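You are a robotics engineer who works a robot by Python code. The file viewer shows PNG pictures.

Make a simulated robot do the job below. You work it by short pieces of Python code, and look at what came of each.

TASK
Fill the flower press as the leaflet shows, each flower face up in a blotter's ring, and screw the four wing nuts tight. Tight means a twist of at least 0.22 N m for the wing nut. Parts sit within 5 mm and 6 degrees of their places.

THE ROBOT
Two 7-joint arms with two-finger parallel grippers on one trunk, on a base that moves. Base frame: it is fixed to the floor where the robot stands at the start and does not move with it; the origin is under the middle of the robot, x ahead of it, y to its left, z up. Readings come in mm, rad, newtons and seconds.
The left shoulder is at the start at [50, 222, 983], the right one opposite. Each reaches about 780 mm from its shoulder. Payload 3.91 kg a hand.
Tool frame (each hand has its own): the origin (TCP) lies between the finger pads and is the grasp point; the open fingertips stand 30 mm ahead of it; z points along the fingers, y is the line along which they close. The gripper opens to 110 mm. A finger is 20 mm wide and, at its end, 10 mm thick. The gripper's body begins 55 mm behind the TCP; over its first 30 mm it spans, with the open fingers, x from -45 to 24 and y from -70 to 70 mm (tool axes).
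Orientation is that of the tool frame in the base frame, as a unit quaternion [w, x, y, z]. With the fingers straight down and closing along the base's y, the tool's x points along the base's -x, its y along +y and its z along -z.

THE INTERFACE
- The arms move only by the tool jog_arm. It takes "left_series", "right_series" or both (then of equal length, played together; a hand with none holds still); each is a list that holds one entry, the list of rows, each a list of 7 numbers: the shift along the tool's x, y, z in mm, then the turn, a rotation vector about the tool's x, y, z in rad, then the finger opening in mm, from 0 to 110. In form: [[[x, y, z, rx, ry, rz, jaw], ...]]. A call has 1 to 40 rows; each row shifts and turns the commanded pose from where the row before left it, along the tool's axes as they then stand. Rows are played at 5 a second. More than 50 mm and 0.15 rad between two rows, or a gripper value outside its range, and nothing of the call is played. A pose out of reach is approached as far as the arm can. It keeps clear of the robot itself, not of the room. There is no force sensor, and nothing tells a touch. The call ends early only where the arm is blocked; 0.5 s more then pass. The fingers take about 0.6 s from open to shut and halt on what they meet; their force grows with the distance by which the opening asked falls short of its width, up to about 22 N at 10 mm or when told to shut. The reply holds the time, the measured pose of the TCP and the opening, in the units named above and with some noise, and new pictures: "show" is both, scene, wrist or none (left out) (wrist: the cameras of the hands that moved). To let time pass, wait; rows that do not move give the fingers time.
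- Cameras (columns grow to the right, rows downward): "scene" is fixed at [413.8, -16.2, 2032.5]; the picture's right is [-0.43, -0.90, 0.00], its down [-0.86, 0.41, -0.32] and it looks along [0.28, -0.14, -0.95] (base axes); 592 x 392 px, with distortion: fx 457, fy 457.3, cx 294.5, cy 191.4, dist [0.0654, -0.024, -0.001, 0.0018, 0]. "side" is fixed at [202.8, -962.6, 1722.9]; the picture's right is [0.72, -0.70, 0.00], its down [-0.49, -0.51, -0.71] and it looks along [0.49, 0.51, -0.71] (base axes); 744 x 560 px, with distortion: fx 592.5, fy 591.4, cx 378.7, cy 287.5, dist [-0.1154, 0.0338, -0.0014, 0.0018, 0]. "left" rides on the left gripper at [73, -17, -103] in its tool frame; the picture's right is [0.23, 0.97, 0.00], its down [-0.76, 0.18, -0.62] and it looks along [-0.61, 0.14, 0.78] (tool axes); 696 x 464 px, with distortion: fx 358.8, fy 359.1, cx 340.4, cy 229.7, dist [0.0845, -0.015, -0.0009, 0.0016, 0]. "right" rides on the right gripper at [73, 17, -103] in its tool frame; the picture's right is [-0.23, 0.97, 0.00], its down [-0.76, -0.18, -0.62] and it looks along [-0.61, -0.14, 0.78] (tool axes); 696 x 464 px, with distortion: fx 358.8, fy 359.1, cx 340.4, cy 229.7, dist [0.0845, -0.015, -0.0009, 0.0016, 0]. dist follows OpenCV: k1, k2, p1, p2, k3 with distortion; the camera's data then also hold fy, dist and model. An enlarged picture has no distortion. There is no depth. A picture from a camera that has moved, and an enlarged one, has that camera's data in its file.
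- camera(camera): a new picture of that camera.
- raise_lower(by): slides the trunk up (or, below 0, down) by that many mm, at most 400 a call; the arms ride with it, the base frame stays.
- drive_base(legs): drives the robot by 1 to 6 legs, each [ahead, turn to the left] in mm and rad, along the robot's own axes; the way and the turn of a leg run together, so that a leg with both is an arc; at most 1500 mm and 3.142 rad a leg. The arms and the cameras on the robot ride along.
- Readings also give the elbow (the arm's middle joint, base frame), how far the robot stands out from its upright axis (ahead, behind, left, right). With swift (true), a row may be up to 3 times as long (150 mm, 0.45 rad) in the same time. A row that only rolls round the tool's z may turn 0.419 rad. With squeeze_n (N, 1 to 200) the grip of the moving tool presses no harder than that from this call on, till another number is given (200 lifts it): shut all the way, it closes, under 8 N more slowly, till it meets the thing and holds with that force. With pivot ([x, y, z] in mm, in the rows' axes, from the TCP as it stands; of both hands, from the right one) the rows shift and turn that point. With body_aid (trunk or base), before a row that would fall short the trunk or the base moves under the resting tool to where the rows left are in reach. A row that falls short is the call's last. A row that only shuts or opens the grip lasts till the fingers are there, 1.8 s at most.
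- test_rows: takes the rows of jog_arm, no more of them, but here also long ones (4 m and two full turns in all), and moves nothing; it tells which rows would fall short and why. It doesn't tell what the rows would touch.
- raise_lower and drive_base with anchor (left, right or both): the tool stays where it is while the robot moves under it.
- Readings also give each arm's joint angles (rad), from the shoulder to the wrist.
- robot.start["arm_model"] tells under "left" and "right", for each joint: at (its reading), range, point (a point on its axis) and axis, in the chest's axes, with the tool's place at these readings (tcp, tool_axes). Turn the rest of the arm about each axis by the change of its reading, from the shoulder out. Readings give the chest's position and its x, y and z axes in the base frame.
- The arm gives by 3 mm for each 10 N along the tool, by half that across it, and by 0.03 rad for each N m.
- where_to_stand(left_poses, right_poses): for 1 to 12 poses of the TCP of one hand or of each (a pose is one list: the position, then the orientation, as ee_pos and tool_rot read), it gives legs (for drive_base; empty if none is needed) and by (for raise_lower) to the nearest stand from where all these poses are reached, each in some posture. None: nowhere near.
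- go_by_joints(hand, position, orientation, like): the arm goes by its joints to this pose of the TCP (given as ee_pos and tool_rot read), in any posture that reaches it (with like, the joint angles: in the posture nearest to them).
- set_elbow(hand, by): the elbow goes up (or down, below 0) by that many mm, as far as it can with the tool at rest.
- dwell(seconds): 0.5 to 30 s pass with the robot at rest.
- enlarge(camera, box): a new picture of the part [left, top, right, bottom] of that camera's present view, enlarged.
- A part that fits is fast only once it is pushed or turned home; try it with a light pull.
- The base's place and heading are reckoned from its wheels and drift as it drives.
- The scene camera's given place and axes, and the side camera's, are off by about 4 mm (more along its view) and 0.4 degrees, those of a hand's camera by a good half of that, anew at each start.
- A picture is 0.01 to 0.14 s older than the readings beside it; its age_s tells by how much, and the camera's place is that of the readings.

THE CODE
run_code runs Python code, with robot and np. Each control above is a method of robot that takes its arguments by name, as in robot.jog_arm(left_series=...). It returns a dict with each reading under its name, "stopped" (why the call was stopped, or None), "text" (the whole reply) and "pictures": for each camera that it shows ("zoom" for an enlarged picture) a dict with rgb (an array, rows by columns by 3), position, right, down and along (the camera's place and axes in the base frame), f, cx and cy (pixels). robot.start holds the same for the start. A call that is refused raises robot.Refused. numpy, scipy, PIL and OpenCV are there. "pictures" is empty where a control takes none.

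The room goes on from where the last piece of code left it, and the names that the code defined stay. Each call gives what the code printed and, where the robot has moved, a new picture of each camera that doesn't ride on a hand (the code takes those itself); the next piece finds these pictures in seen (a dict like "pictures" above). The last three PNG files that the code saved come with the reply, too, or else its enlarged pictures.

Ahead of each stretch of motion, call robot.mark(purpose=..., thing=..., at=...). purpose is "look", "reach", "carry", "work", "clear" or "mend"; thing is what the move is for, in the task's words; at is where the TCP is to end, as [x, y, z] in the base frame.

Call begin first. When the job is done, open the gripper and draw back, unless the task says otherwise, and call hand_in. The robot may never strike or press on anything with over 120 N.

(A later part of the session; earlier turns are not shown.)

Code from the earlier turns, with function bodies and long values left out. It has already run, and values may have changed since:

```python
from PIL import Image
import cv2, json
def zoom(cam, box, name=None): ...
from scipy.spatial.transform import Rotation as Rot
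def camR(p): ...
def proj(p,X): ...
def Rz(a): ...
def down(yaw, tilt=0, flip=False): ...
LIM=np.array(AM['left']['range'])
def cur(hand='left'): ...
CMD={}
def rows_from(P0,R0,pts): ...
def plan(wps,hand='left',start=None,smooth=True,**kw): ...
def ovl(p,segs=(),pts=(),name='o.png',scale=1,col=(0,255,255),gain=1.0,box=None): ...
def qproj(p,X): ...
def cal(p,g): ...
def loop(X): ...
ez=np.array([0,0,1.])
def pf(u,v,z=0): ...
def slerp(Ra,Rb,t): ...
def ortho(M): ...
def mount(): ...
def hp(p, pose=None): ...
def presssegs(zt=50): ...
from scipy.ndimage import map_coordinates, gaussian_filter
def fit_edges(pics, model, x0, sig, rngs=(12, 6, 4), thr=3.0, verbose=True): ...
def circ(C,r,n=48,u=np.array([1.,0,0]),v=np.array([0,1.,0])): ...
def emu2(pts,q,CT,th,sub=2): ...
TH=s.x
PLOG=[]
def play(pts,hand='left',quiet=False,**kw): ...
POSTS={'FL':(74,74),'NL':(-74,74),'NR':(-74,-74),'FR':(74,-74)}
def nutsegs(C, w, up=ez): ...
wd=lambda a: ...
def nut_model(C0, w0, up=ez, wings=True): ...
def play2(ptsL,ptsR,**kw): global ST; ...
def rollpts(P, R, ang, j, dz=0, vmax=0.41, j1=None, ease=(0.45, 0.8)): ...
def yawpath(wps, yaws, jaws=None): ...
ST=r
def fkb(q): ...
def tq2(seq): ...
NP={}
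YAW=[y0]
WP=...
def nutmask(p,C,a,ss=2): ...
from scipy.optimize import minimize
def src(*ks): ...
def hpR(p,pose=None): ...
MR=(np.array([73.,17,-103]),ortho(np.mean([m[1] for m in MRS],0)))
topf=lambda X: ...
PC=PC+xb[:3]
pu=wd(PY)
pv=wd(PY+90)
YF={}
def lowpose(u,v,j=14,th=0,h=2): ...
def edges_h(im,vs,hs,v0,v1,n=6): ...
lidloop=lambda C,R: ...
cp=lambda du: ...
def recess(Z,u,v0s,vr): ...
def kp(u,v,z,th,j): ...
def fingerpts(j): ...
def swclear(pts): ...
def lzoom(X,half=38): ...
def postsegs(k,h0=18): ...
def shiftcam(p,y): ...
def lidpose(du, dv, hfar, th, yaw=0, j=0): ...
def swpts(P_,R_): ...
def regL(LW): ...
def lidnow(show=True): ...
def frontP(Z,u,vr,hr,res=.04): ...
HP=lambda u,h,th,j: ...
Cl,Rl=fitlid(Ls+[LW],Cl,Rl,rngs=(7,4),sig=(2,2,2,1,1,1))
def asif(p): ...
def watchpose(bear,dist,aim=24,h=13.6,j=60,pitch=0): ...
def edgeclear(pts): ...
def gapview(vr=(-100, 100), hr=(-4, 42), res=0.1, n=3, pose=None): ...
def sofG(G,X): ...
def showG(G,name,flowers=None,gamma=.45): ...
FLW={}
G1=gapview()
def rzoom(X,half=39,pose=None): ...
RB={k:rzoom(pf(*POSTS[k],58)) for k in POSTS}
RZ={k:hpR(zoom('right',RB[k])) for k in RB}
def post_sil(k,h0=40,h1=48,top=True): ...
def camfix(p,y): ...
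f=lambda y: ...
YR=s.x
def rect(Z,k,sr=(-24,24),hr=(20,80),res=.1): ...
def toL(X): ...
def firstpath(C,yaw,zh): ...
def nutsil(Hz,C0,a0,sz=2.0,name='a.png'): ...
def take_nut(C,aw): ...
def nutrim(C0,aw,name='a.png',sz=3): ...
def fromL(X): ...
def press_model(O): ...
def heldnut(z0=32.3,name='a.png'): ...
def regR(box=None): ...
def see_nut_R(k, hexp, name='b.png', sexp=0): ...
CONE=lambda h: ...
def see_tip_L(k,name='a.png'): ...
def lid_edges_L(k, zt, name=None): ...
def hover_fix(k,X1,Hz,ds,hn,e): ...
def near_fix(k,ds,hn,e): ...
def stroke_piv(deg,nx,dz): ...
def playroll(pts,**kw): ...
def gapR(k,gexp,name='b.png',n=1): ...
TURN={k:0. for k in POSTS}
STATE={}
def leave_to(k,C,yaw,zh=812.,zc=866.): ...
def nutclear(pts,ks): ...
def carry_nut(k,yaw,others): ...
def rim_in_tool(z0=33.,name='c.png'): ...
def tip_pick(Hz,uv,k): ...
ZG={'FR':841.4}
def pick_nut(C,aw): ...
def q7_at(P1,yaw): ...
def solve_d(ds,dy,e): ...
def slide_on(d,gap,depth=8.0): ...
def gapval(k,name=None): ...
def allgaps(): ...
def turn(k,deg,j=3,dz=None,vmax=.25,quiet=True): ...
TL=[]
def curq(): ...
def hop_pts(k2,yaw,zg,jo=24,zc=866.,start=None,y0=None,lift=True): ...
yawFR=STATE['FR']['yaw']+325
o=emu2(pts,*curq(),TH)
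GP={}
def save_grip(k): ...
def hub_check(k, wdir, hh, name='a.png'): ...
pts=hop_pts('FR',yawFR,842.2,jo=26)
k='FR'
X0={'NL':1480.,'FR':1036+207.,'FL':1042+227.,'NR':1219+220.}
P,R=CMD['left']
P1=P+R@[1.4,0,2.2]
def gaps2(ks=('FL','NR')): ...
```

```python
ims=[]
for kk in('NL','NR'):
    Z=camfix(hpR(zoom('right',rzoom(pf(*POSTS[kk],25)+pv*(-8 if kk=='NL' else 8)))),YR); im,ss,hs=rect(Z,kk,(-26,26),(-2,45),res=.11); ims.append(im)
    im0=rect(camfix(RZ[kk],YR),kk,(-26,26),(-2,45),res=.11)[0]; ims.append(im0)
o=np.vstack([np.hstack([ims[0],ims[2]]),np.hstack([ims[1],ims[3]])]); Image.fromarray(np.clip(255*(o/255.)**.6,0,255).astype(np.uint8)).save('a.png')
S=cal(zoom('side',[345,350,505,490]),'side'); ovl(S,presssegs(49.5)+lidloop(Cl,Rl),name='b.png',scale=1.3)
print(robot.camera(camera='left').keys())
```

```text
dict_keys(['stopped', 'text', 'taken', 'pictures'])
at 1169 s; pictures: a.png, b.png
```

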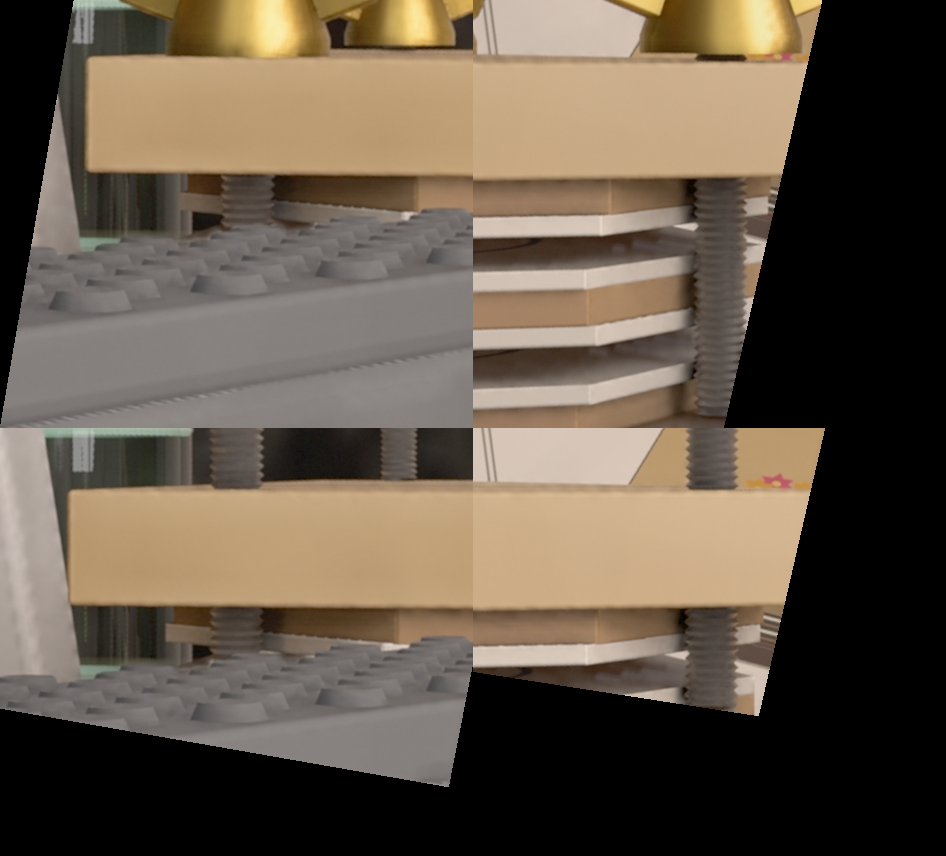

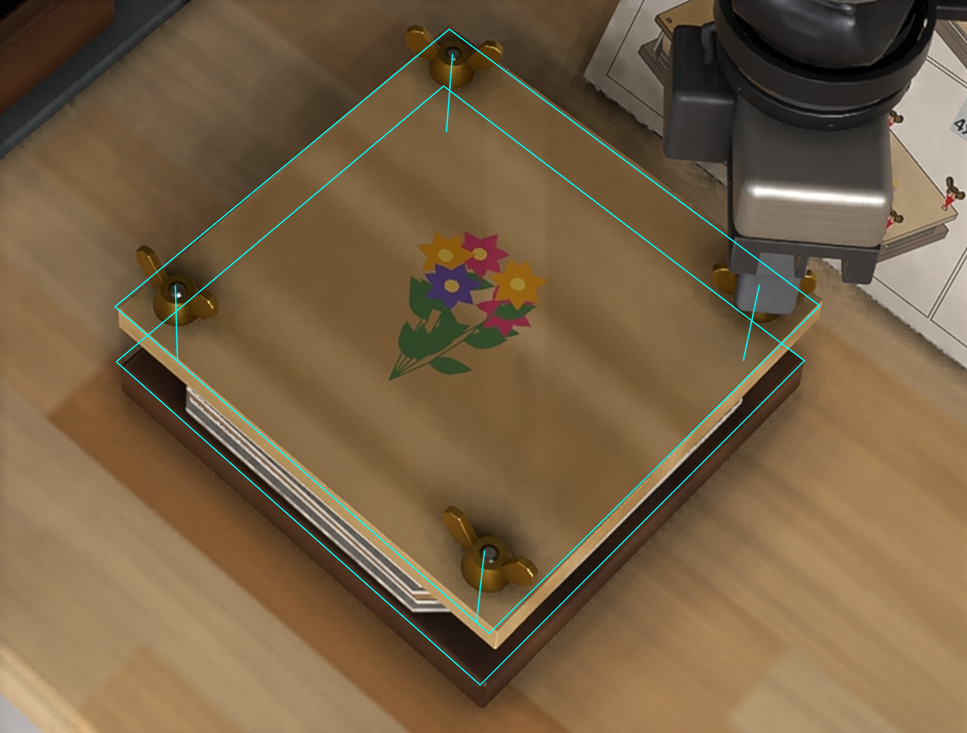

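```python
NPo={'NL':(630.46,-503.01),'FL':(773.58,-536.12),'NR':(596.89,-646.17),'FR':(745,-677)}
for i,(pts_,q0,r) in enumerate(PLOG):
    t=r['time_s']; P_,R_,j_=pts_[-1]
    if R_[2,2]<-0.995 and P_[2]<862 and P_[1]<-470 and 200<t<430:
        kk=min(NPo,key=lambda k:np.linalg.norm(np.array(NPo[k])-P_[:2]))
        print(i,t,kk,len(pts_),P_.round(1),round(r['left_ee_pos'][2]-P_[2],1),'j',round(j_),r['left_opening'],'q7',round(np.degrees(q0[6])),round(np.degrees(r['left_joint angles'][6])))
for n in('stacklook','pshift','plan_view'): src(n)
```

```text
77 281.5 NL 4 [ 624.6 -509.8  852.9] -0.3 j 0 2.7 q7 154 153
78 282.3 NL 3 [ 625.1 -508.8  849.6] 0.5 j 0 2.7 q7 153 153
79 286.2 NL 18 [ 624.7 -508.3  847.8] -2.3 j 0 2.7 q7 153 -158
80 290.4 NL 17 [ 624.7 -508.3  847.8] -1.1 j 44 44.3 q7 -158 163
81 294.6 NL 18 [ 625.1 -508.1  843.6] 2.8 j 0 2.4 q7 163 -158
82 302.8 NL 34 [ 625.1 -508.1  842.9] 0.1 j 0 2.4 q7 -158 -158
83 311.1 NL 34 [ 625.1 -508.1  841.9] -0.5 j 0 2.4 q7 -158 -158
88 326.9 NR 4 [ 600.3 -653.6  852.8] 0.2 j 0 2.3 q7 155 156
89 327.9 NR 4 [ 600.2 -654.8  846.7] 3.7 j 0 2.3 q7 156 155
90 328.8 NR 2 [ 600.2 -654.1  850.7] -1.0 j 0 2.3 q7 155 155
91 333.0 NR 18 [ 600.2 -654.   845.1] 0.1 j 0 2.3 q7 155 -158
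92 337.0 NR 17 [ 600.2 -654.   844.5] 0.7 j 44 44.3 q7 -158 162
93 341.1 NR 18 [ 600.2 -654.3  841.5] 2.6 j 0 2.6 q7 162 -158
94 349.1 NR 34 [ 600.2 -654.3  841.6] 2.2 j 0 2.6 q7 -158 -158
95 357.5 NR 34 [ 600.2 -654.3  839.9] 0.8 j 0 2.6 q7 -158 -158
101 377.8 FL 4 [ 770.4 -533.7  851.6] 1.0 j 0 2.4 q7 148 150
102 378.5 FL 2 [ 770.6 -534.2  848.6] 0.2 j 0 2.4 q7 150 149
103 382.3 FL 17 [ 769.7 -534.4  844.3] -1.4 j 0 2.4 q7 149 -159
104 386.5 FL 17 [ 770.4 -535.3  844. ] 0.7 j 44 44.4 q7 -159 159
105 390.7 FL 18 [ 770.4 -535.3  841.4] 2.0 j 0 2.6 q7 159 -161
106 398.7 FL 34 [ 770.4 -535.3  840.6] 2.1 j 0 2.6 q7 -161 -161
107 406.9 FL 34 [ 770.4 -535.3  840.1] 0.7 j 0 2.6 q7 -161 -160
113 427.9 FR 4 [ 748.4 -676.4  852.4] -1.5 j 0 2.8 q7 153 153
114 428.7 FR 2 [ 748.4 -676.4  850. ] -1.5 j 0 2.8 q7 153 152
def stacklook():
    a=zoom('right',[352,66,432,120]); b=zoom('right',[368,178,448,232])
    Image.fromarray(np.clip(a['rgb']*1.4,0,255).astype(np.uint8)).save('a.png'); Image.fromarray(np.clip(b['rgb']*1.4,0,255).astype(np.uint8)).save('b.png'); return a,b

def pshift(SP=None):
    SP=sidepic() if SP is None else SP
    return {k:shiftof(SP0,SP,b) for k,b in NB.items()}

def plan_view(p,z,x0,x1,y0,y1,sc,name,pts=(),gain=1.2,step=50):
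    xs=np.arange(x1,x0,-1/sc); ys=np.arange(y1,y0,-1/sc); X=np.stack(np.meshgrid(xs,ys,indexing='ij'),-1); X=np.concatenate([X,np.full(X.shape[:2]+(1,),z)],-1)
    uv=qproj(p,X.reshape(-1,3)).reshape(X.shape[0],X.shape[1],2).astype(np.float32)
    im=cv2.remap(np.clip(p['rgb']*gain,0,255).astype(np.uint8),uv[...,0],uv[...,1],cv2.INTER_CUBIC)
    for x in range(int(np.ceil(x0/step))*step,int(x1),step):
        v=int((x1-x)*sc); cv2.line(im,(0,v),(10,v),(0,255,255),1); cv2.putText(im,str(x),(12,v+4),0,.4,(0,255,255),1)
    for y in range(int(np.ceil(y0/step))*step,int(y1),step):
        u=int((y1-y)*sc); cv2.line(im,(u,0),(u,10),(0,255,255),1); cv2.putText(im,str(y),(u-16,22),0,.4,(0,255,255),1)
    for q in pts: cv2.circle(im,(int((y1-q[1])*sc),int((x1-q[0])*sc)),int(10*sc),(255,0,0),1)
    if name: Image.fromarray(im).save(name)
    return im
at 1169 s; pictures: none, as the robot has not moved
```

```python
print(YF)
save_grip('FR')
def best_yaw(k2,wing,qmax=2.86,zg=842):
    # hand heading for the next stroke: as far back as the wrist allows, the wings at most 35 deg behind it
    y=260.; o=emu2(hop_pts(k2,y,zg),*curq(),TH); ymax=y+np.degrees(qmax-o[-1][0][6])
    ya=wing+180*np.floor((ymax+35-wing)/180); yaw=min(ya,ymax); return float(yaw),float(ya-yaw),o[-1]
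WING={'FL':STATE['FL']['yaw'],'NR':STATE['NR']['yaw'],'NL':GP['NL']['yaw'],'FR':GP['FR']['yaw']+4}
yaw,pre,o=best_yaw('FL',WING['FL']); print(yaw,pre,o[0].round(2),o[1].round())
ptsL=hop_pts('FL',yaw,843.,jo=26)
P,R=CMD['right']; Rn=Rz(-4)@R; camnow=P+R@MR[0]; Pn=camnow+pu*6+pv*42-ez*26.6-Rn@MR[0]
ptsR=plan([(P+(Pn-P)*[.6,.6,.3],slerp(R,Rn,.6),52),(Pn,Rn,52)],hand='right',v=7,acc=2); print(len(ptsL),len(ptsR),Pn,edgeclear(ptsR))
n=max(len(ptsL),len(ptsR)); t=robot.test_rows(left_series=[rows_from(*CMD['left'],ptsL+[ptsL[-1]]*(n-len(ptsL)))],right_series=[rows_from(*CMD['right'],ptsR+[ptsR[-1]]*(n-len(ptsR)))])['text']; print(t[:200]); assert 'every' in t and pre>20
robot.mark(purpose='mend',thing='wing nut',at=[float(v) for v in ptsL[-1][0]])
play2(ptsL,ptsR,swift=True); YAW[0]=yaw; k='FL'
R0_=robot.camera(camera='right')['pictures']['right']; Rr=camfix(hpR(R0_),YR)
def gapbox():
    X=np.array([pf(u,v,h) for u in(-60,60) for v in(-72,72) for h in(2,26)]); uv=proj(Rr,X); return uv.min(0),uv.max(0)
lo,hi_=gapbox(); cx=(lo[0]+hi_[0])/2; H_=(hi_[1]-lo[1])/2
GB=[(int(cx-.75*H_-12+i*22),int(max(0,lo[1]+i*H_-2)),int(cx-.75*H_-12+i*22)+int(1.5*(H_+4)),int(max(0,lo[1]+i*H_-2))+int(H_+4)) for i in(0,1)]; print(GB)
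GW=[]
def watch():
    Zs=[zoom('right',b) for b in GB]; GW.append((ST['time_s'],[dict(z_) for z_ in Zs],CMD['right'])); return len(GW)-1
watch()
Hz=hp(zoom('left',(270,100,410,220)))
def strip(i,vr=(-85,85),hr=(0,28),res=.1):
    t,Zs,pose=GW[i]; Zs=[camfix(hpR(z_,pose),YR) for z_ in Zs]; o=Zs[0]['position']; d=(PC-o)*[1,1,0]; d/=np.linalg.norm(d); e=np.cross(ez,d)
    ss=np.arange(vr[1],vr[0],-res); hs=np.arange(hr[1],hr[0],-res); S_,H=np.meshgrid(ss,hs); X=(PC+S_[...,None]*e+H[...,None]*ez).reshape(-1,3); out=np.zeros((X.shape[0],3))
    for Z in Zs:
        uv=qproj(Z,X); m=(uv>1).all(1)&(uv[:,0]<Z['rgb'].shape[1]-2)&(uv[:,1]<Z['rgb'].shape[0]-2)
        out[m]=np.stack([map_coordinates(Z['rgb'][...,c].astype(float),[uv[m,1],uv[m,0]],order=1) for c in range(3)],-1)
    return dict(im=out.reshape(*S_.shape,3),s=ss,h=hs,o=o,d=d,e=e,t=t)
G2=strip(0); showG(G2,'b.png',FLW); print(topf(G2['o']))
def hub_from(Hz,k,wdir,name='a.png'):
    P,R=CMD['left']; z0=32.2+cur()[0][2]-ZG[k]; C0=P+R@[0,-.1,z0]; m0=nut_model(C0,wd(wdir))
    x=fit_edges([Hz],m0,[0,0,0,0],(3,3,.01,.01),rngs=(22,10,5,4),thr=1.0,verbose=False); a=R.T@(C0+x[:3]-P)
    x2=fit_edges([Hz],m0,x,(3,3,4,.01),rngs=(4,3),thr=1.0,verbose=False); b=R.T@(C0+x2[:3]-P)
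    print('hub in tool',a.round(2),'free',b.round(2))
    if name: ovl(Hz,nutsegs(C0+x[:3],wd(wdir))[:40],name=name,gain=1.3,scale=1.)
    return a,b
a,b=hub_from(Hz,'FL',WING['FL'])
```

```text
{'FL': array([10.95, 40.01]), 'FR': array([  8.85, -31.28]), 'NR': array([-49.37, -20.18]), 'NL': array([-66.53,  24.69])}
268.81236561230963 32.67374222454578 [-0.73  1.02  1.1   1.58  1.15 -1.85  2.71] [ 675. -234.  961.]
21 10 [ 462.99 -511.13  791.6 ] [42.4, 41.7, 40.2, 37.7, 34.5, 30.1, 25.0, 20.7, 17.6, 16.0]
every row is in reach
left 1177.3 [ 763.3 -499.1  844.4] [-1.    0.23  1.4 ] [-0.16  0.    0.05] 25.8 [-0.675, 1.007, 1.1, 1.59, 1.122, -1.885, 2.85]
right 1177.3 [ 462.7 -511.4  792.5] [-0.29 -0.27  0.9 ] [0.03 0.11 0.11] 52.8 [0.585, -0.271, -1.585, 1.197, -1.356, -0.255, 0.386]
[(282, 0, 438, 104), (304, 91, 460, 195)]
[-355.47   62.86   13.95]
hub in tool [ 1.32 -0.74 34.8 ] free [ 0.75 -0.62 35.89]
at 1177 s; pictures: scene, side, b.png, a.png
```

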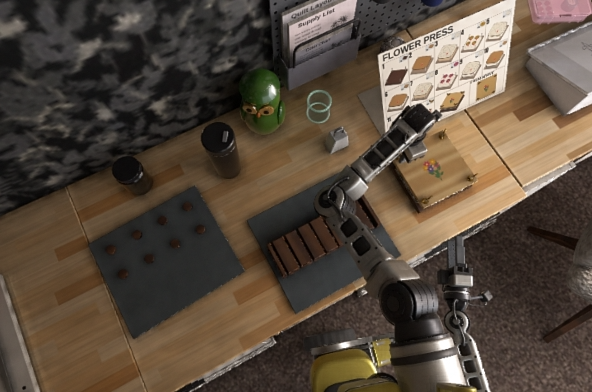

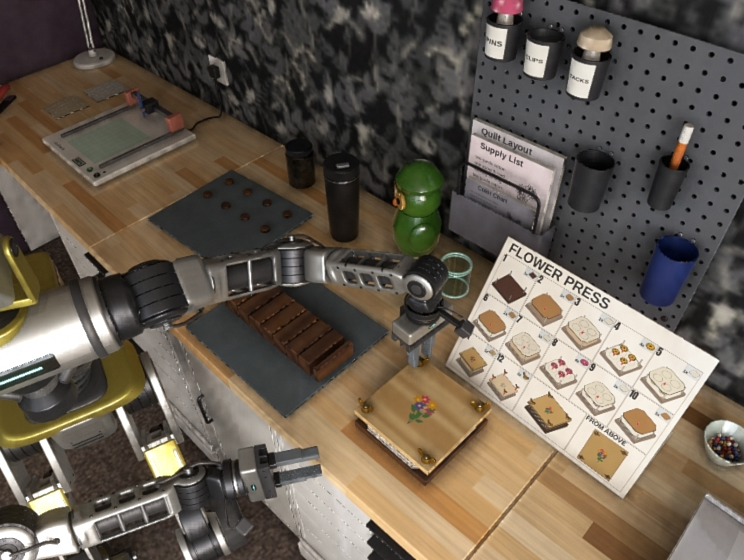

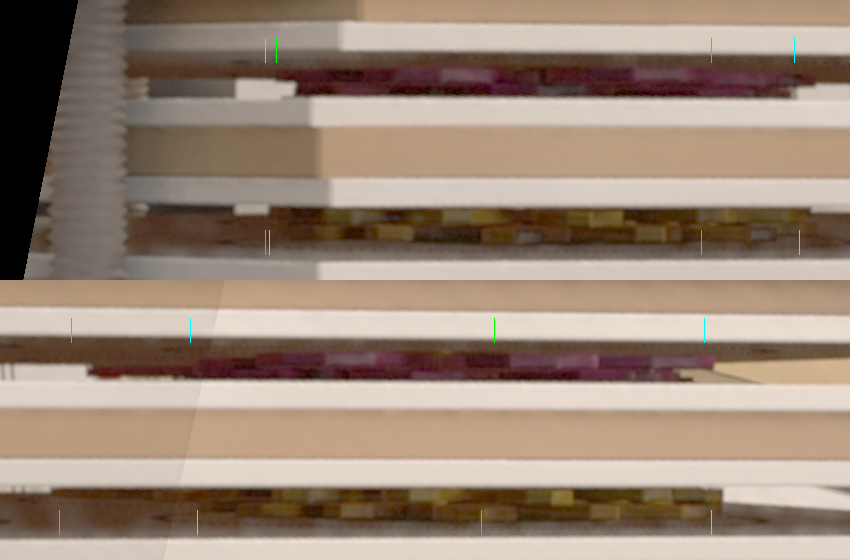

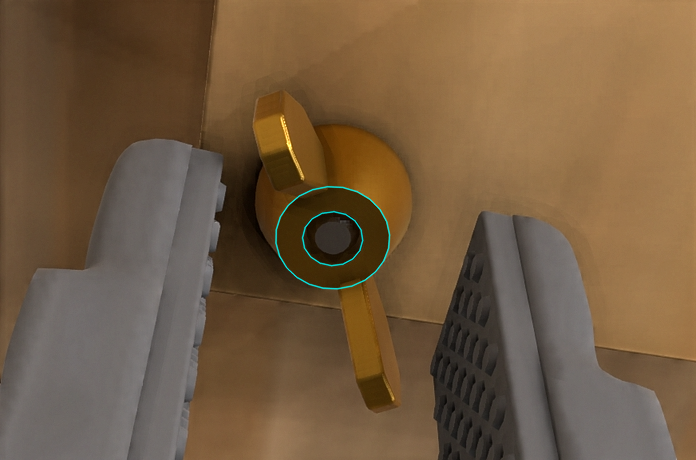

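```python
def close_turn(k,a,pre,deg,press=0.,j=3,vmax=.41):
    P,R=CMD['left']; P1=P+R@[(a[0])*.9,(a[1]+.1)*.9,a[2]-32.3]
    ro=rollpts(P1,R,np.radians(deg),j,dz=deg/360,vmax=vmax); ro=[(p+R[:,2]*press*min(1,(i+1)/4),r_,j_) for i,(p,r_,j_) in enumerate(ro)]
    r=playroll([(P1,R,22),(P1,R,j)]+ro,quiet=True); TURN[k]+=pre+deg; YAW[0]-=deg; NP[k]=P1*[1,1,0]
    Pm,Rm=cur(); lag=np.degrees(Rot.from_matrix(Rm@CMD['left'][1].T).as_rotvec())[2]
    TL.append((r['time_s'],k,TURN[k],r['left_opening'],lag,(Pm-CMD['left'][0])[2])); print(r['time_s'],k,'x',round(TURN[k]-X0[k]),'opening',r['left_opening'],'lag',round(lag,2),'dP',(Pm-CMD['left'][0]).round(1),'q7',r['left_joint angles'][6]); return r['left_opening']
def done_nut(k):
    w=max(0,ST['left_opening']-3.4); phi=np.degrees(np.arctan(w/20)); WING[k]=YAW[0]+phi; TURN[k]-=phi; ZG[k]=ZG0[k]-(TURN[k]-ZT0[k])/360
ZG0=dict(ZG); ZT0={'FL':1042,'FR':1036,'NR':1219,'NL':1467}
for kk in('FR','NL'): ZG[kk]=ZG0[kk]-(TURN[kk]-ZT0[kk])/360
def goto(k2,plan_=None):
    yaw,pre,o=plan_ if plan_ else best_yaw(k2,WING[k2]); pts=hop_pts(k2,yaw,ZG[k2]+.6,jo=26)
    robot.mark(purpose='mend',thing='wing nut',at=[float(v) for v in pts[-1][0]])
    play(pts,swift=True,quiet=True); YAW[0]=yaw
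    a,b=hub_from(hp(zoom('left',(270,100,410,220))),k2,WING[k2],name=None); print('  ',k2,'yaw',round(yaw),'pre',round(pre),'q7',ST['left_joint angles'][6],'elbow',np.round(ST['left_elbow']))
    assert np.linalg.norm(a[:2])<3.5 and abs(b[2]-a[2])<3.5
    return a,pre
def room(): return np.degrees(ST['left_joint angles'][6]+2.86)
close_turn('FL',a,pre,min(325,room())); done_nut('FL'); watch()
a,pre=goto('NR')
close_turn('NR',a,pre,min(room(),X0['NR']+70-TURN['NR']-pre))
for i in range(2):
    if room()>8: turn('NR',min(33,room()))
watch(); print({kk:round(TURN[kk]-X0[kk]) for kk in X0})
def strips(ii,name,gamma=.45,vr=(-72,72),hr=(4,24)):
    out=[]
    for half in(0,1):
        for i in ii:
            G=strip(i,vr,hr,res=.075); im=np.ascontiguousarray(np.clip(255*(G['im']/255.)**gamma,0,255).astype(np.uint8)); W_=im.shape[1]//2; im=np.ascontiguousarray(im[:,half*W_:(half+1)*W_])
            im=np.vstack([im[20:105],im[165:250]]); im=np.ascontiguousarray(im); cv2.putText(im,str(round(G['t'])),(5,92),0,.5,(255,0,0),1); out+= [im,np.zeros((3,im.shape[1],3),np.uint8)]
    Image.fromarray(np.vstack(out)).save(name)
strips([0,len(GW)-1],'b.png')
```

```text
1181.5 FL x 131 opening 3.2 lag -0.02 dP [-0.6  0.8  0.4] q7 -2.766
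hub in tool [ 1.47  0.16 32.8 ] free [ 1.28  0.2  33.17]
   NR yaw 252 pre 25 q7 2.998 elbow [ 649. -395. 1158.]
1190.4 NR x 70 opening 4.0 lag -0.23 dP [-1.2  1.1  0.5] q7 -1.564
1191.4 NR 1542.0 opening 4.0 lag 0.17 dP [-0.9  0.4  1.1] q7 -2.138
1192.4 NR 1575.0 opening 4.4 lag 0.31 dP [-0.9  0.3  1.1] q7 -2.71
{'NL': 97, 'FR': 148, 'FL': 131, 'NR': 136}
at 1193 s; pictures: scene, side, b.png
```

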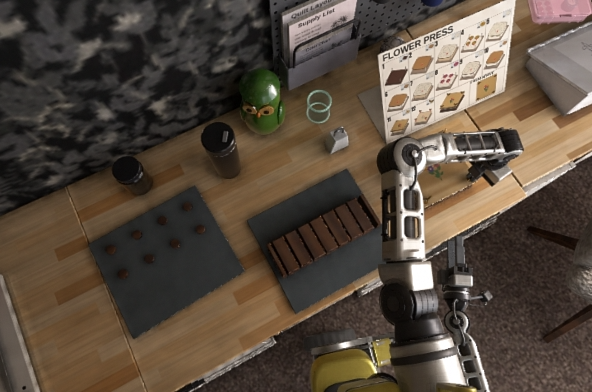

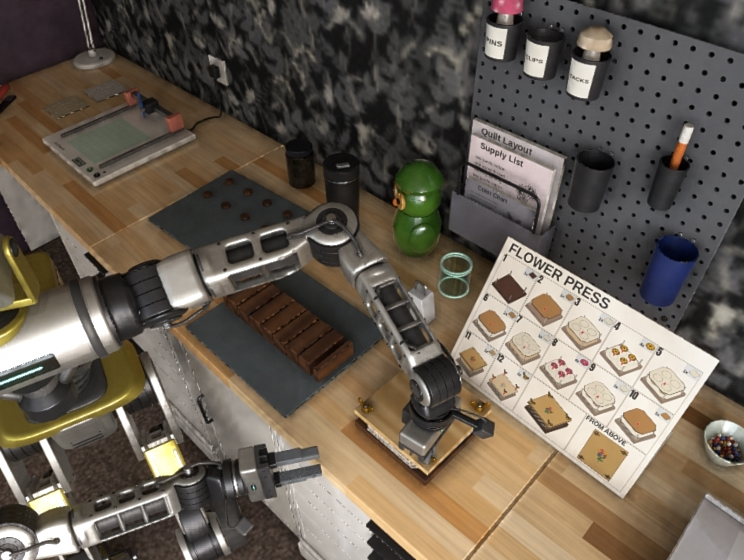

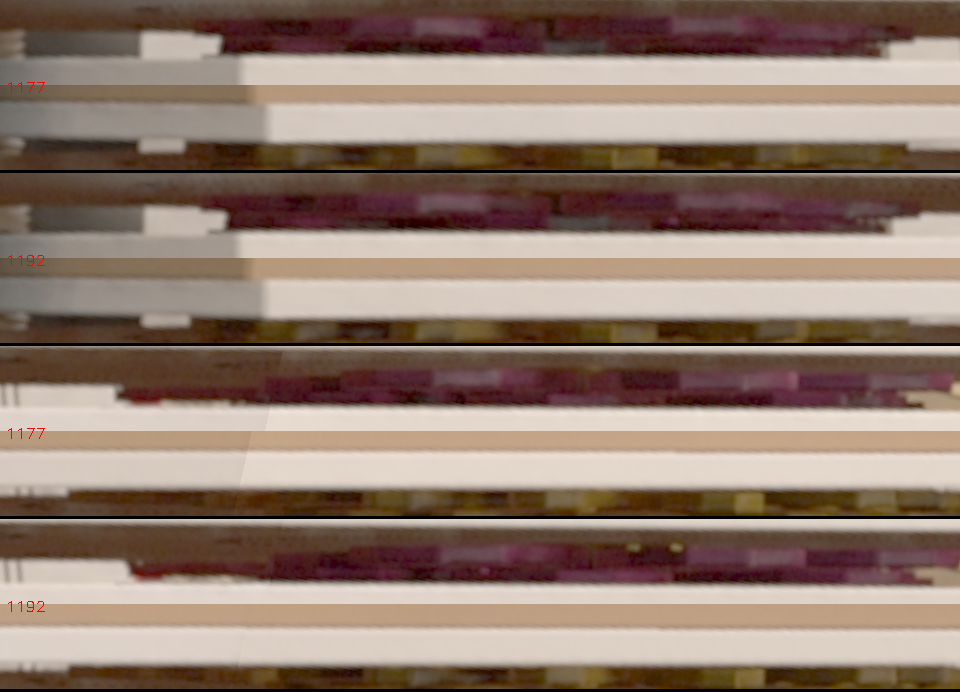

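```python
SC={}
def stripc(i):
    if i not in SC: SC[i]=strip(i,(-85,85),(0,30),res=.075)
    return SC[i]
def dshift(A,B,s0,s1,h0,h1,rng=6.,dh=1.0):
    ss,hs=A['s'],A['h']; f=lambda G:np.log(G['im']+6).astype(np.float32)
    c=np.where((ss<=s0)&(ss>=s1))[0]; r=np.where((hs<=h1)&(hs>=h0))[0]; n=int(rng/.075); m=int(dh/.075)
    a=cv2.Sobel(cv2.GaussianBlur(f(A),(0,0),1.5),cv2.CV_32F,1,0); b=cv2.Sobel(cv2.GaussianBlur(f(B),(0,0),1.5),cv2.CV_32F,1,0)
    c0=max(0,c[0]-n); r0=max(0,r[0]-m); M=cv2.matchTemplate(b[r0:r[-1]+m+1,c0:c[-1]+n+1],a[r[0]:r[-1]+1,c[0]:c[-1]+1],cv2.TM_CCOEFF_NORMED)
    y,x=np.unravel_index(M.argmax(),M.shape); sub=0.5*(M[y,x-1]-M[y,x+1])/(M[y,x-1]-2*M[y,x]+M[y,x+1]) if 0<x<M.shape[1]-1 else 0
    return round(float(-(x+sub+c0-c[0])*.075),2),round(float(M.max()),2)
TRK={'post':(81,70,10,17),'mid corner':(56,50,10.5,15),'top corner':(53,47,23.2,27.5),'low corner':(56,50,.3,2),
     'pNL':(50,12,18.5,21.3),'pFL':(59,53,18.3,20.3),'pNR':(-27,-66,18.5,21),'pFR':(-6,-12,18,19.6),'yNL':(52,10,3.8,7.2),'yFL':(61,55,6.3,7.4),'yNR':(-24,-68,3.8,7.2),'yFR':(-2,-8,6.2,7.3)}
def track(i,j):
    A,B=stripc(i),stripc(j); o={k_:dshift(A,B,*w) for k_,w in TRK.items()}; p=o['post'][0]
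    print(f"{A['t']:.0f}->{B['t']:.0f} post {p:+.2f} |",' '.join(f"{k_} {v[0]-p:+.2f}({v[1]:.1f})" for k_,v in o.items() if k_!='post'))
track(0,1); track(1,2); track(0,2)
def fullstrips(ii,name,gamma=.45):
    out=[]
    for half in(0,1):
        for i in ii:
            G=stripc(i); im=np.clip(255*(G['im']/255.)**gamma,0,255).astype(np.uint8); W_=im.shape[1]//2; im=np.ascontiguousarray(cv2.resize(im[20:380,half*W_:(half+1)*W_],None,fx=.9,fy=.55,interpolation=cv2.INTER_AREA))
            cv2.putText(im,str(round(G['t'])),(5,20),0,.5,(255,0,0),1); out+=[im,np.zeros((3,im.shape[1],3),np.uint8)]
    Image.fromarray(np.vstack(out)).save(name)
fullstrips([0,2],'a.png')
```

```text
1177->1182 post +0.08 | mid corner +0.64(1.0) top corner +0.71(0.9) low corner +0.73(0.9) pNL +0.19(0.5) pFL -0.04(0.9) pNR +0.21(0.6) pFR -0.26(0.9) yNL +0.40(0.6) yFL -0.14(0.9) yNR +0.34(0.7) yFR +0.00(0.9)
1182->1192 post -0.15 | mid corner -0.35(1.0) top corner -0.44(1.0) low corner -0.50(0.9) pNL -0.48(0.5) pFL -0.30(0.9) pNR -0.76(0.4) pFR -0.56(0.8) yNL -0.32(0.6) yFL -0.18(0.9) yNR -0.33(0.7) yFR -0.02(0.9)
1177->1192 post +0.06 | mid corner +0.15(1.0) top corner +0.14(0.9) low corner +0.04(1.0) pNL -0.37(0.6) pFL -0.48(1.0) pNR -0.64(0.5) pFR -1.02(0.7) yNL -0.02(0.7) yFL -0.45(0.9) yNR -0.12(0.7) yFR -0.15(0.9)
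at 1193 s; pictures: a.png
```

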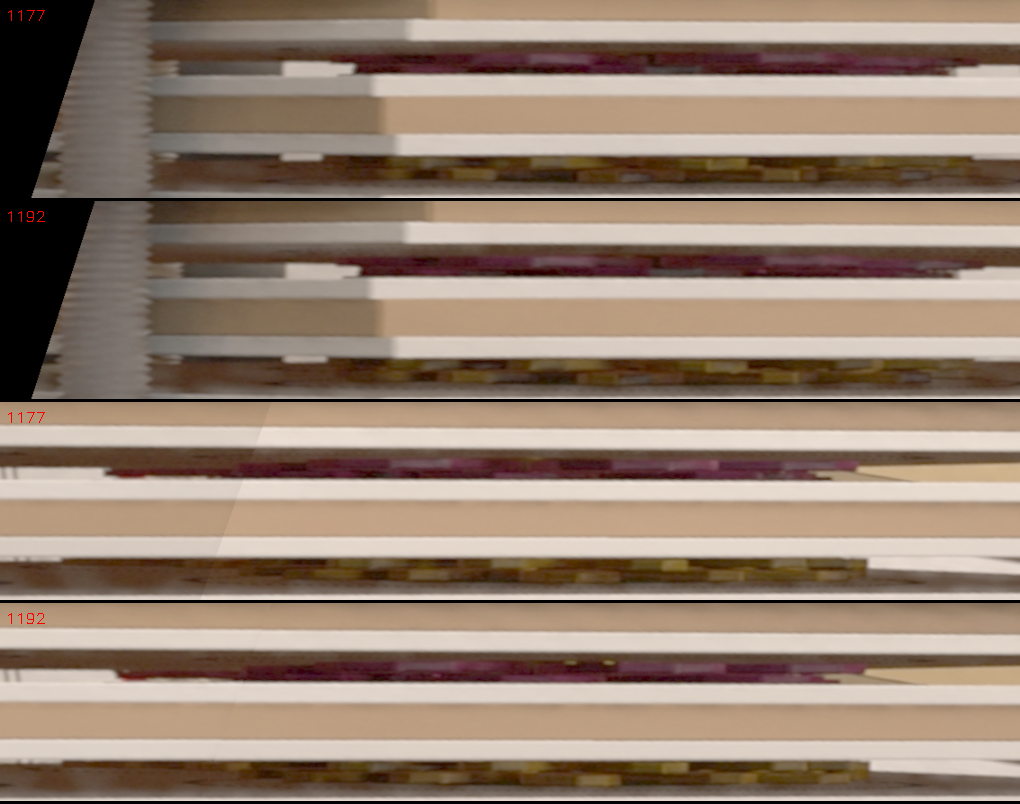

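```python
def layers(G,svals,hcam):
    out=[]
    for s in svals:
        m=np.abs(G['s']-s)<4; lin=(G['im'][:,m]/255.)**2.2; pr=gaussian_filter(lin.mean(1),(1,0)); hs=G['h']; dh=hs[0]-hs[1]; g=np.gradient(pr[:,2])
        # distance to the near edge along this sight line
        X=PC+s*G['e']; w=(X-G['o'])*[1,1,0]; uo=topf(G['o'])[0]; sc=(-88-uo)/(w@pu); v=topf(G['o']+w*sc)[1]
        e=[]
        for h0,sg_ in((23.3,1),(21.3,-1),(17.6,1),(15.6,-1),(11.6,1),(9.6,-1),(6,1),(4,-1)):
            ha=hcam+(h0-hcam)/sc; w_=np.where(np.abs(hs-ha)<1.35)[0]; w_=w_[(w_>0)&(w_<len(hs)-1)]
            if len(w_)==0: e.append(np.nan); continue
            i=w_[np.argmax(sg_*g[w_])]; hh_=hs[i]-dh*0.5*(g[i-1]-g[i+1])/(g[i-1]-2*g[i]+g[i+1]); e.append(hcam+(hh_-hcam)*sc)
        e=np.array(e); out.append((v,e[1]-e[2],e[5]-e[6],e[2]-e[5],e[1]-e[6]))
    return np.array(out)
np.set_printoptions(precision=3,suppress=True,linewidth=150)
for nm,G,sv in[('rest',G1,(70,50,30,10,-10,-30,-45))]+[(str(GW[i][0]),strip(i,(-85,85),(-3,30),res=.075),(45,30,15,0,-15,-30,-45,-60,-72)) for i in range(3)]:
    L=layers(G,sv,topf(G['o'])[2]); 
    fit=[np.polyfit(L[:,0],L[:,c],1) for c in(1,2,3,4)]
    print(nm,'v',L[[0,-1],0].round(0),' '.join(f"{n_}: {f_[1]:.3f} slope {np.degrees(f_[0]):+.3f}deg" for n_,f_ in zip(('pink gap','yellow gap','pack','all'),fit)))
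    print('    pink',L[:,1],'\n    yell',L[:,2])
```

```text
rest v [ 34. -50.] pink gap: 3.862 slope +0.036deg yellow gap: 3.880 slope +0.033deg pack: 7.632 slope -0.082deg all: 15.374 slope -0.013deg
    pink [3.879 3.878 3.864 3.853 3.846 3.84  3.828] 
    yell [3.936 3.871 3.856 3.861 3.863 3.877 3.857]
1177.3 v [ 49. -41.] pink gap: 3.476 slope -0.005deg yellow gap: 3.950 slope +0.789deg pack: 7.904 slope +0.120deg all: 15.329 slope +0.905deg
    pink [3.651 3.67  3.648 2.483 3.617 3.584 3.563 3.536 3.525] 
    yell [4.226 4.251 4.246 4.345 4.24  4.265 4.331 4.521 1.582]
1181.5 v [ 49. -41.] pink gap: 3.471 slope +0.001deg yellow gap: 3.747 slope -0.301deg pack: 7.895 slope +0.113deg all: 15.113 slope -0.187deg
    pink [3.644 3.666 3.643 2.495 3.616 3.579 3.561 3.531 3.503] 
    yell [3.09  3.64  3.769 3.907 3.827 3.823 3.813 3.788 3.893]
1192.4 v [ 49. -41.] pink gap: 3.181 slope +0.514deg yellow gap: 3.796 slope +0.073deg pack: 7.902 slope +0.110deg all: 14.879 slope +0.697deg
    pink [3.66  3.677 3.651 2.424 3.625 3.571 3.463 0.411 4.445] 
    yell [3.805 3.848 3.84  3.915 3.803 3.765 3.74  3.702 3.785]
at 1193 s; pictures: none, as the robot has not moved
```

```python
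import time
def hub_fast(Hz,P,R,z0,rng=7.,name=None):
    g=np.arange(-rng-8,rng+8.01,.2); A_,B_=np.meshgrid(g,g,indexing='ij'); X=P+np.stack([A_,B_,A_*0+z0],-1).reshape(-1,3)@R.T
    uv=qproj(Hz,X).reshape(len(g),len(g),2).astype(np.float32); im=cv2.remap(cv2.GaussianBlur(Hz['rgb'].astype(np.float32),(0,0),1),uv[...,0],uv[...,1],cv2.INTER_LINEAR,borderMode=cv2.BORDER_REPLICATE)
    L=np.log(im+12); gx=cv2.Sobel(L,cv2.CV_32F,1,0); gy=cv2.Sobel(L,cv2.CV_32F,0,1); n=int(rng/.2); c=len(g)//2; sc=np.zeros((2*n+1,2*n+1))
    for r_,w_ in((6.25,1.),(3.3,1.),(2.0,.6)):
        for t in np.arange(0,6.28,.157):
            i=int(round(r_*np.cos(t)/.2)); j=int(round(r_*np.sin(t)/.2)); sl=(slice(c+i-n,c+i+n+1),slice(c+j-n,c+j+n+1))
            sc+=w_*np.minimum(np.linalg.norm(gy[sl]*np.cos(t)+gx[sl]*np.sin(t),axis=2),1.2)
    ratio=im[...,2]/(im[...,0]+2); ring=np.hypot(*np.meshgrid(np.arange(-30,31)*.2,np.arange(-30,31)*.2)); ker=((ring>3.8)&(ring<5.8)).astype(np.float32); ker/=ker.sum()
    br=cv2.filter2D((ratio<.25).astype(np.float32),-1,ker)[c-n:c+n+1,c-n:c+n+1]; sc=gaussian_filter(sc,.8)*(.3+br)
    i,j=np.unravel_index(sc.argmax(),sc.shape); a=np.array([(i-n)*.2,(j-n)*.2,z0]); s2=sc.copy(); s2[max(0,i-6):i+7,max(0,j-6):j+7]=0
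    if name: ovl(Hz,loop(circ(P+R@a,6.25))+loop(circ(P+R@a,3.3)),name=name,gain=1.3)
    return a,float(sc.max()/s2.max()),float(br[i,j])
o_=Hz['position']; Rk=camR(Hz); t_,M_m=mount()
Pk=np.array([*NP['FL'][:2],0])*0+np.array([764.3,-499.33,843.]); Rk=down(268.81,0,True)
t0=time.time(); print(hub_fast(Hz,Pk,Rk,34.8,name='a.png'),time.time()-t0)
def fast_hop(k2,yaw,zh,jo=42,zc=864.):
    P,R=CMD['left']; y0=YAW[0]; first=[(P+ez*1,R,20),(P+ez*10,R,26)]; P1=first[-1][0]; Ph=np.array([*NP[k2][:2],zh]); n=int(np.ceil(abs(np.radians(yaw-y0))/.44+1.1)); n=max(n,7)
    w=np.ones(n); w[0]=.4; w[-1]=.5; f=np.cumsum(w)/w.sum(); s=np.clip((np.arange(1,n+1)-1)/(n-1),0,1); s=s*s*(3-2*s)
    return first+[(np.array([*(P1+(Ph-P1)*s_)[:2],max(zh,0) if i==n-1 else (P1[2]+9 if i==0 else zc-(3 if i in(1,n-2) else 0))]),down(y0+(yaw-y0)*f_,0,True),jo) for i,(s_,f_) in enumerate(zip(s,f))]
print(LIM[6],WING,YAW,ZG,NP,CMD['left'][0])
for kk,yw in(('FR',276),('FR',135)):
    pts=fast_hop(kk,yw,ZG[kk]+16); o=emu2(pts,*curq(),TH); print(kk,yw,len(pts),tq2(pts),o[-1][0].round(2),o[-1][1].round(),max(np.linalg.norm(r_[3:6]) for r_ in np.array(rows_from(*CMD['left'],pts))))
for kk in('NL',):
    WP[kk]=pf(*POSTS[kk],48.5)
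    im=S['rgb'].astype(float); f=np.clip((0.3-im[...,2]/(im[...,0]+1))/0.14+.5,0,1); uv=qproj(S,WP[kk])[0]; yy,xx=np.mgrid[:f.shape[0],:f.shape[1]]; w=np.hypot(xx-uv[0],yy-uv[1])<55
    s=minimize(lambda x:(((nutmask(S,WP[kk]+[x[0],x[1],0],x[2],1)-f)**2)*w).sum(),[0,0,95],method='Nelder-Mead',options=dict(initial_simplex=np.array([[0,0,95],[1,0,95],[0,1,95],[0,0,101]]),xatol=.03,fatol=.2)); print(kk,s.x,'left at',WING[kk]%180)
```

```text
(array([ 1.4, -0.8, 34.8]), 1.9686517407419837, 1.0) 0.4276421070098877
[-3.002  3.002] {'FL': np.float64(-56.187634387690366), 'NR': 96.56318243608865, 'NL': -86.10833163375571, 'FR': -45.0} [-79.43681756391135] {'FR': 840.4138888888889, 'NR': 840.6, 'FL': np.float64(840.806461827154), 'NL': 840.6944444444445} {'NL': array([ 615.814, -504.844,    0.   ]), 'FL': array([ 764.857, -500.53 ,    0.   ]), 'NR': array([ 621.158, -652.668,    0.   ]), 'FR': array([ 769.417, -647.222,    0.   ])} [ 621.158 -652.668  839.78 ]
FR 276 18 every row is in reach [-0.72  1.83  0.22  0.95  2.05 -1.28  2.91] [ 661. -390. 1120.] 0.41634515095977676
FR 135 12 every row is in reach [-0.75  1.8   0.31  0.95  1.99 -1.31  0.47] [ 664. -387. 1113.] 0.42052005662793945
NL [ 0.068 -0.813 92.993] left at 93.89166836624429
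at 1196 s; pictures: scene, side, a.png
```

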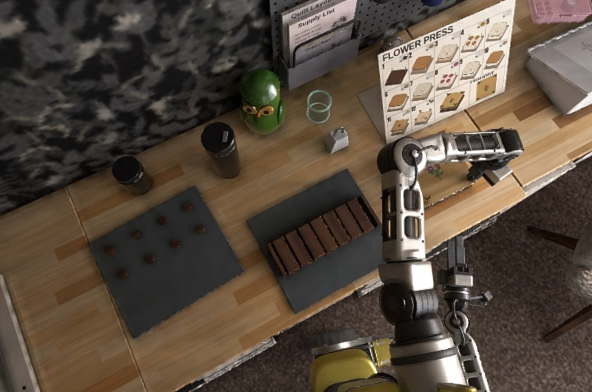

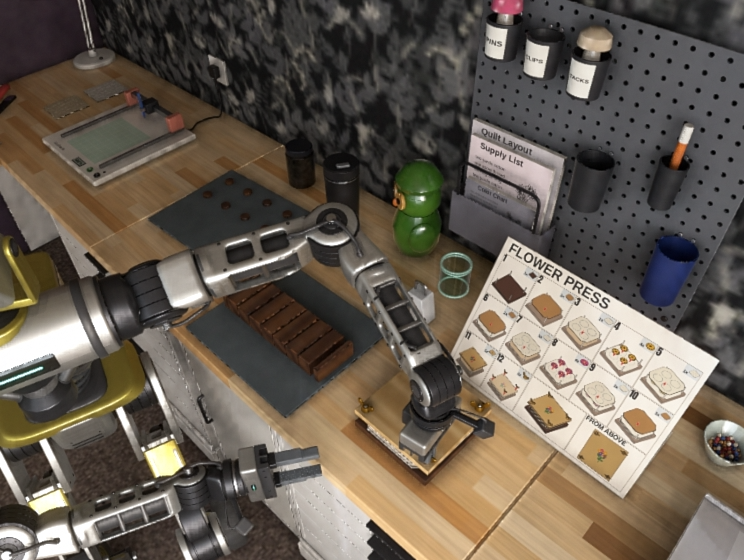

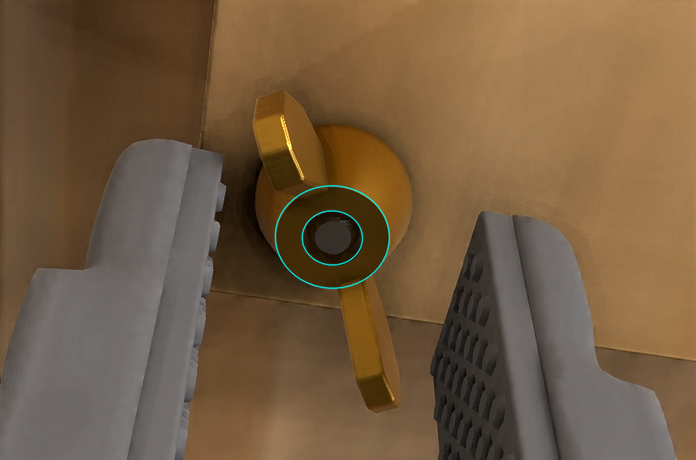

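```python
SW=[]
def sidew(): SW.append((ST['time_s'],cal(zoom('side',[345,345,505,480]),'side'),dict(WING)))
def room(): return np.degrees(ST['left_joint angles'][6]+2.9)
def logturn(k):
    r=ST; Pm,Rm=cur(); lag=np.degrees(Rot.from_matrix(Rm@CMD['left'][1].T).as_rotvec())[2]
    TL.append((r['time_s'],k,TURN[k],r['left_opening'],lag,(Pm-CMD['left'][0])[2])); print(r['time_s'],k,'x',round(TURN[k]-X0[k]),'opening',r['left_opening'],'lag',round(lag,2),'dP',(Pm-CMD['left'][0]).round(1),'q7',r['left_joint angles'][6]); return r['left_opening']
def turnrows(P,R,deg,press=0.):
    ro=rollpts(P,R,np.radians(deg),3,dz=deg/360,vmax=.415 if deg>70 else .3,ease=(.6,.9) if deg>70 else (.85,)); n=len(ro)
    return [(p+R[:,2]*press*np.clip((i+1-n*.4)/(n*.6),0,1),r_,j_) for i,(p,r_,j_) in enumerate(ro)]
def more(k,deg,press=0.):
    playroll(turnrows(*CMD['left'],deg,press),quiet=True); TURN[k]+=deg; YAW[0]-=deg; return logturn(k)
def ramp(k,target,dmax,smin,xmax=1e9,press=0.):
    while ST['left_opening']<target and room()>8 and TURN[k]-X0[k]<xmax-8:
        h=[t for t in TL if t[1]==k][-2:]; sl=max(smin,(h[1][3]-h[0][3])/max(1,h[1][2]-h[0][2])) if len(h)==2 else smin
        d=float(min(np.clip((target+.5-ST['left_opening'])/sl,16,dmax),room(),xmax-(TURN[k]-X0[k]))); more(k,d,press)
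def fast_hop(k2,yaw,zh,jo=42,zc=864.):
    P,R=CMD['left']; y0=YAW[0]; first=[(P,R,20),(P+ez*6,R,26),(P+ez*15,R,34)]; P1=first[-1][0]; Ph=np.array([*NP[k2][:2],zh]); n=max(7,int(np.ceil(abs(np.radians(yaw-y0))/.44+1.0)))
    w=np.ones(n); w[0]=.5; w[-1]=.55; f=np.cumsum(w)/w.sum(); s=np.clip((np.arange(1,n+1)-.6)/(n-.6),0,1); s=s*s*(3-2*s)
    return first+[(np.array([*(P1+(Ph-P1)*s_)[:2],zh if i==n-1 else (zc-3 if i in(0,n-2) else zc)]),down(y0+(yaw-y0)*f_,0,True),jo) for i,(s_,f_) in enumerate(zip(s,f))]
HZ=[]
def visit(k,ymax,need,short,press):
    # need: how far the nut is to turn in all; the first stroke stops 'short' deg before that
    ya=WING[k]+180*np.floor((ymax+50-WING[k])/180); yaw=min(ya,ymax)
    if ya-180-(ymax-333)>=need+45: ya-=180; yaw=ya
    pre=ya-yaw; pts=fast_hop(k,yaw,ZG[k]+15)
    robot.mark(purpose='mend',thing='wing nut',at=[float(v) for v in pts[-1][0]-ez*15])
    play(pts,swift=True,quiet=True); YAW[0]=yaw; P,R=CMD['left']; dzr=np.clip(cur()[0][2]-P[2],-2,2); z0=32.0+15+dzr
    Hz=hp(zoom('left',(260,80,425,190))); HZ.append((ST['time_s'],k,Hz,P,R,z0,WING[k])); a,q1,q2=hub_fast(Hz,P,R,z0,rng=6.)
    print('  ',k,'yaw',round(yaw),'pre',round(pre),'hub',a.round(1),round(q1,2),round(q2,2),'q7',ST['left_joint angles'][6]); assert q1>1.2 and q2>.6 and np.abs(a[:2]).max()<5.7
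    Pg=P+R@[a[0],a[1]+.1,15+.6*dzr-.6]; NP[k]=Pg*[1,1,0]; deg=float(np.clip(need-pre-short,12,room()))
    playroll([(P+(Pg-P)*[.8,.8,.45],R,42),(P+(Pg-P)*[1,1,.87],R,42),(Pg,R,42),(Pg,R,3)]+turnrows(Pg,R,deg,press),quiet=True); TURN[k]+=pre+deg; YAW[0]-=deg
    return logturn(k)
xs_=lambda:{kk:round(TURN[kk]-X0[kk]) for kk in X0}
watch(); sidew(); k='NR'; done_nut(k)
P,R=CMD['left']; back=321; a_=rollpts(P,R,-np.radians(back),44,dz=-.5,vmax=.415,ease=(.6,.9)); P1,R1,_=a_[-1]; pre=(WING[k]-(YAW[0]+back))%180; assert pre<50
robot.mark(purpose='mend',thing='wing nut',at=[float(v) for v in P])
playroll([(P,R,44)]+a_+[(P1,R1,3)]+turnrows(P1,R1,120,2.5),quiet=True); YAW[0]+=back-120; TURN[k]+=pre+120; logturn(k)
ramp(k,9.0,65,.03); done_nut(k); watch(); sidew(); print(xs_())
k='FR'; x=xs_(); need=x['NR']+x['FL']-x['NL']-x['FR']
visit(k,275,need,55,2.5); ramp(k,9.0,32,.08); done_nut(k); watch(); sidew(); print(xs_())
n=len(GW); track(2,n-3); track(n-3,n-2); track(n-2,n-1); track(0,n-1); fullstrips([0,n-1],'a.png'); ovl(SW[-1][1],presssegs(49.5),name='b.png',scale=1.2)
```

```text
1205.3 NR x 295 opening 6.3 lag 0.44 dP [-1.2 -0.3  3. ] q7 0.787
1206.7 NR x 360 opening 8.9 lag 0.57 dP [-0.7  0.4  1.5] q7 -0.344
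1207.3 NR x 376 opening 15.1 lag 1.17 dP [-1.9 -0.4  1.6] q7 -0.606
{'NL': 97, 'FR': 148, 'FL': 131, 'NR': 346}
   FR yaw 275 pre 40 hub [ 3.2  1.2 47.2] 2.0 1.0 q7 2.883
1214.6 FR x 325 opening 5.3 lag -0.09 dP [-0.4  0.1 -0.6] q7 0.511
1215.3 FR x 357 opening 6.3 lag 0.42 dP [-0.3  0.2 -0.9] q7 -0.031
1216.1 FR x 389 opening 14.3 lag 1.05 dP [-1.  -1.7 -0.3] q7 -0.576
{'NL': 97, 'FR': 360, 'FL': 131, 'NR': 346}
1192->1192 post +0.00 | mid corner -0.12(0.9) top corner +0.34(0.9) low corner +0.26(0.9) pNL -0.33(0.4) pFL -0.15(0.7) pNR -1.31(0.4) pFR -0.22(0.8) yNL +0.00(0.7) yFL +0.19(0.9) yNR +0.52(0.7) yFR +0.21(0.8)
1192->1207 post +0.15 | mid corner -0.32(0.9) top corner +0.95(0.9) low corner +0.95(0.9) pNL -1.69(0.3) pFL -1.86(0.8) pNR -0.88(0.5) pFR -1.82(0.6) yNL -0.12(0.6) yFL -0.90(0.9) yNR +0.12(0.5) yFR -0.77(0.5)
1207->1216 post -0.07 | mid corner +0.55(1.0) top corner +4.66(1.0) low corner +4.51(0.9) pNL -3.29(0.3) pFL +0.04(0.6) pNR +1.11(0.5) pFR +2.59(0.6) yNL +2.53(0.6) yFL +1.89(0.6) yNR +3.26(0.5) yFR +5.70(0.6)
1177->1216 post -0.07 | mid corner +0.46(1.0) top corner +6.07(0.8) low corner +5.99(1.0) pNL -5.43(0.4) pFL -1.72(0.8) pNR -1.43(0.4) pFR -3.07(0.6) yNL +2.64(0.5) yFL +0.87(0.6) yNR +4.15(0.4) yFR +0.44(0.4)
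at 1216 s; pictures: scene, side, a.png, b.png
```

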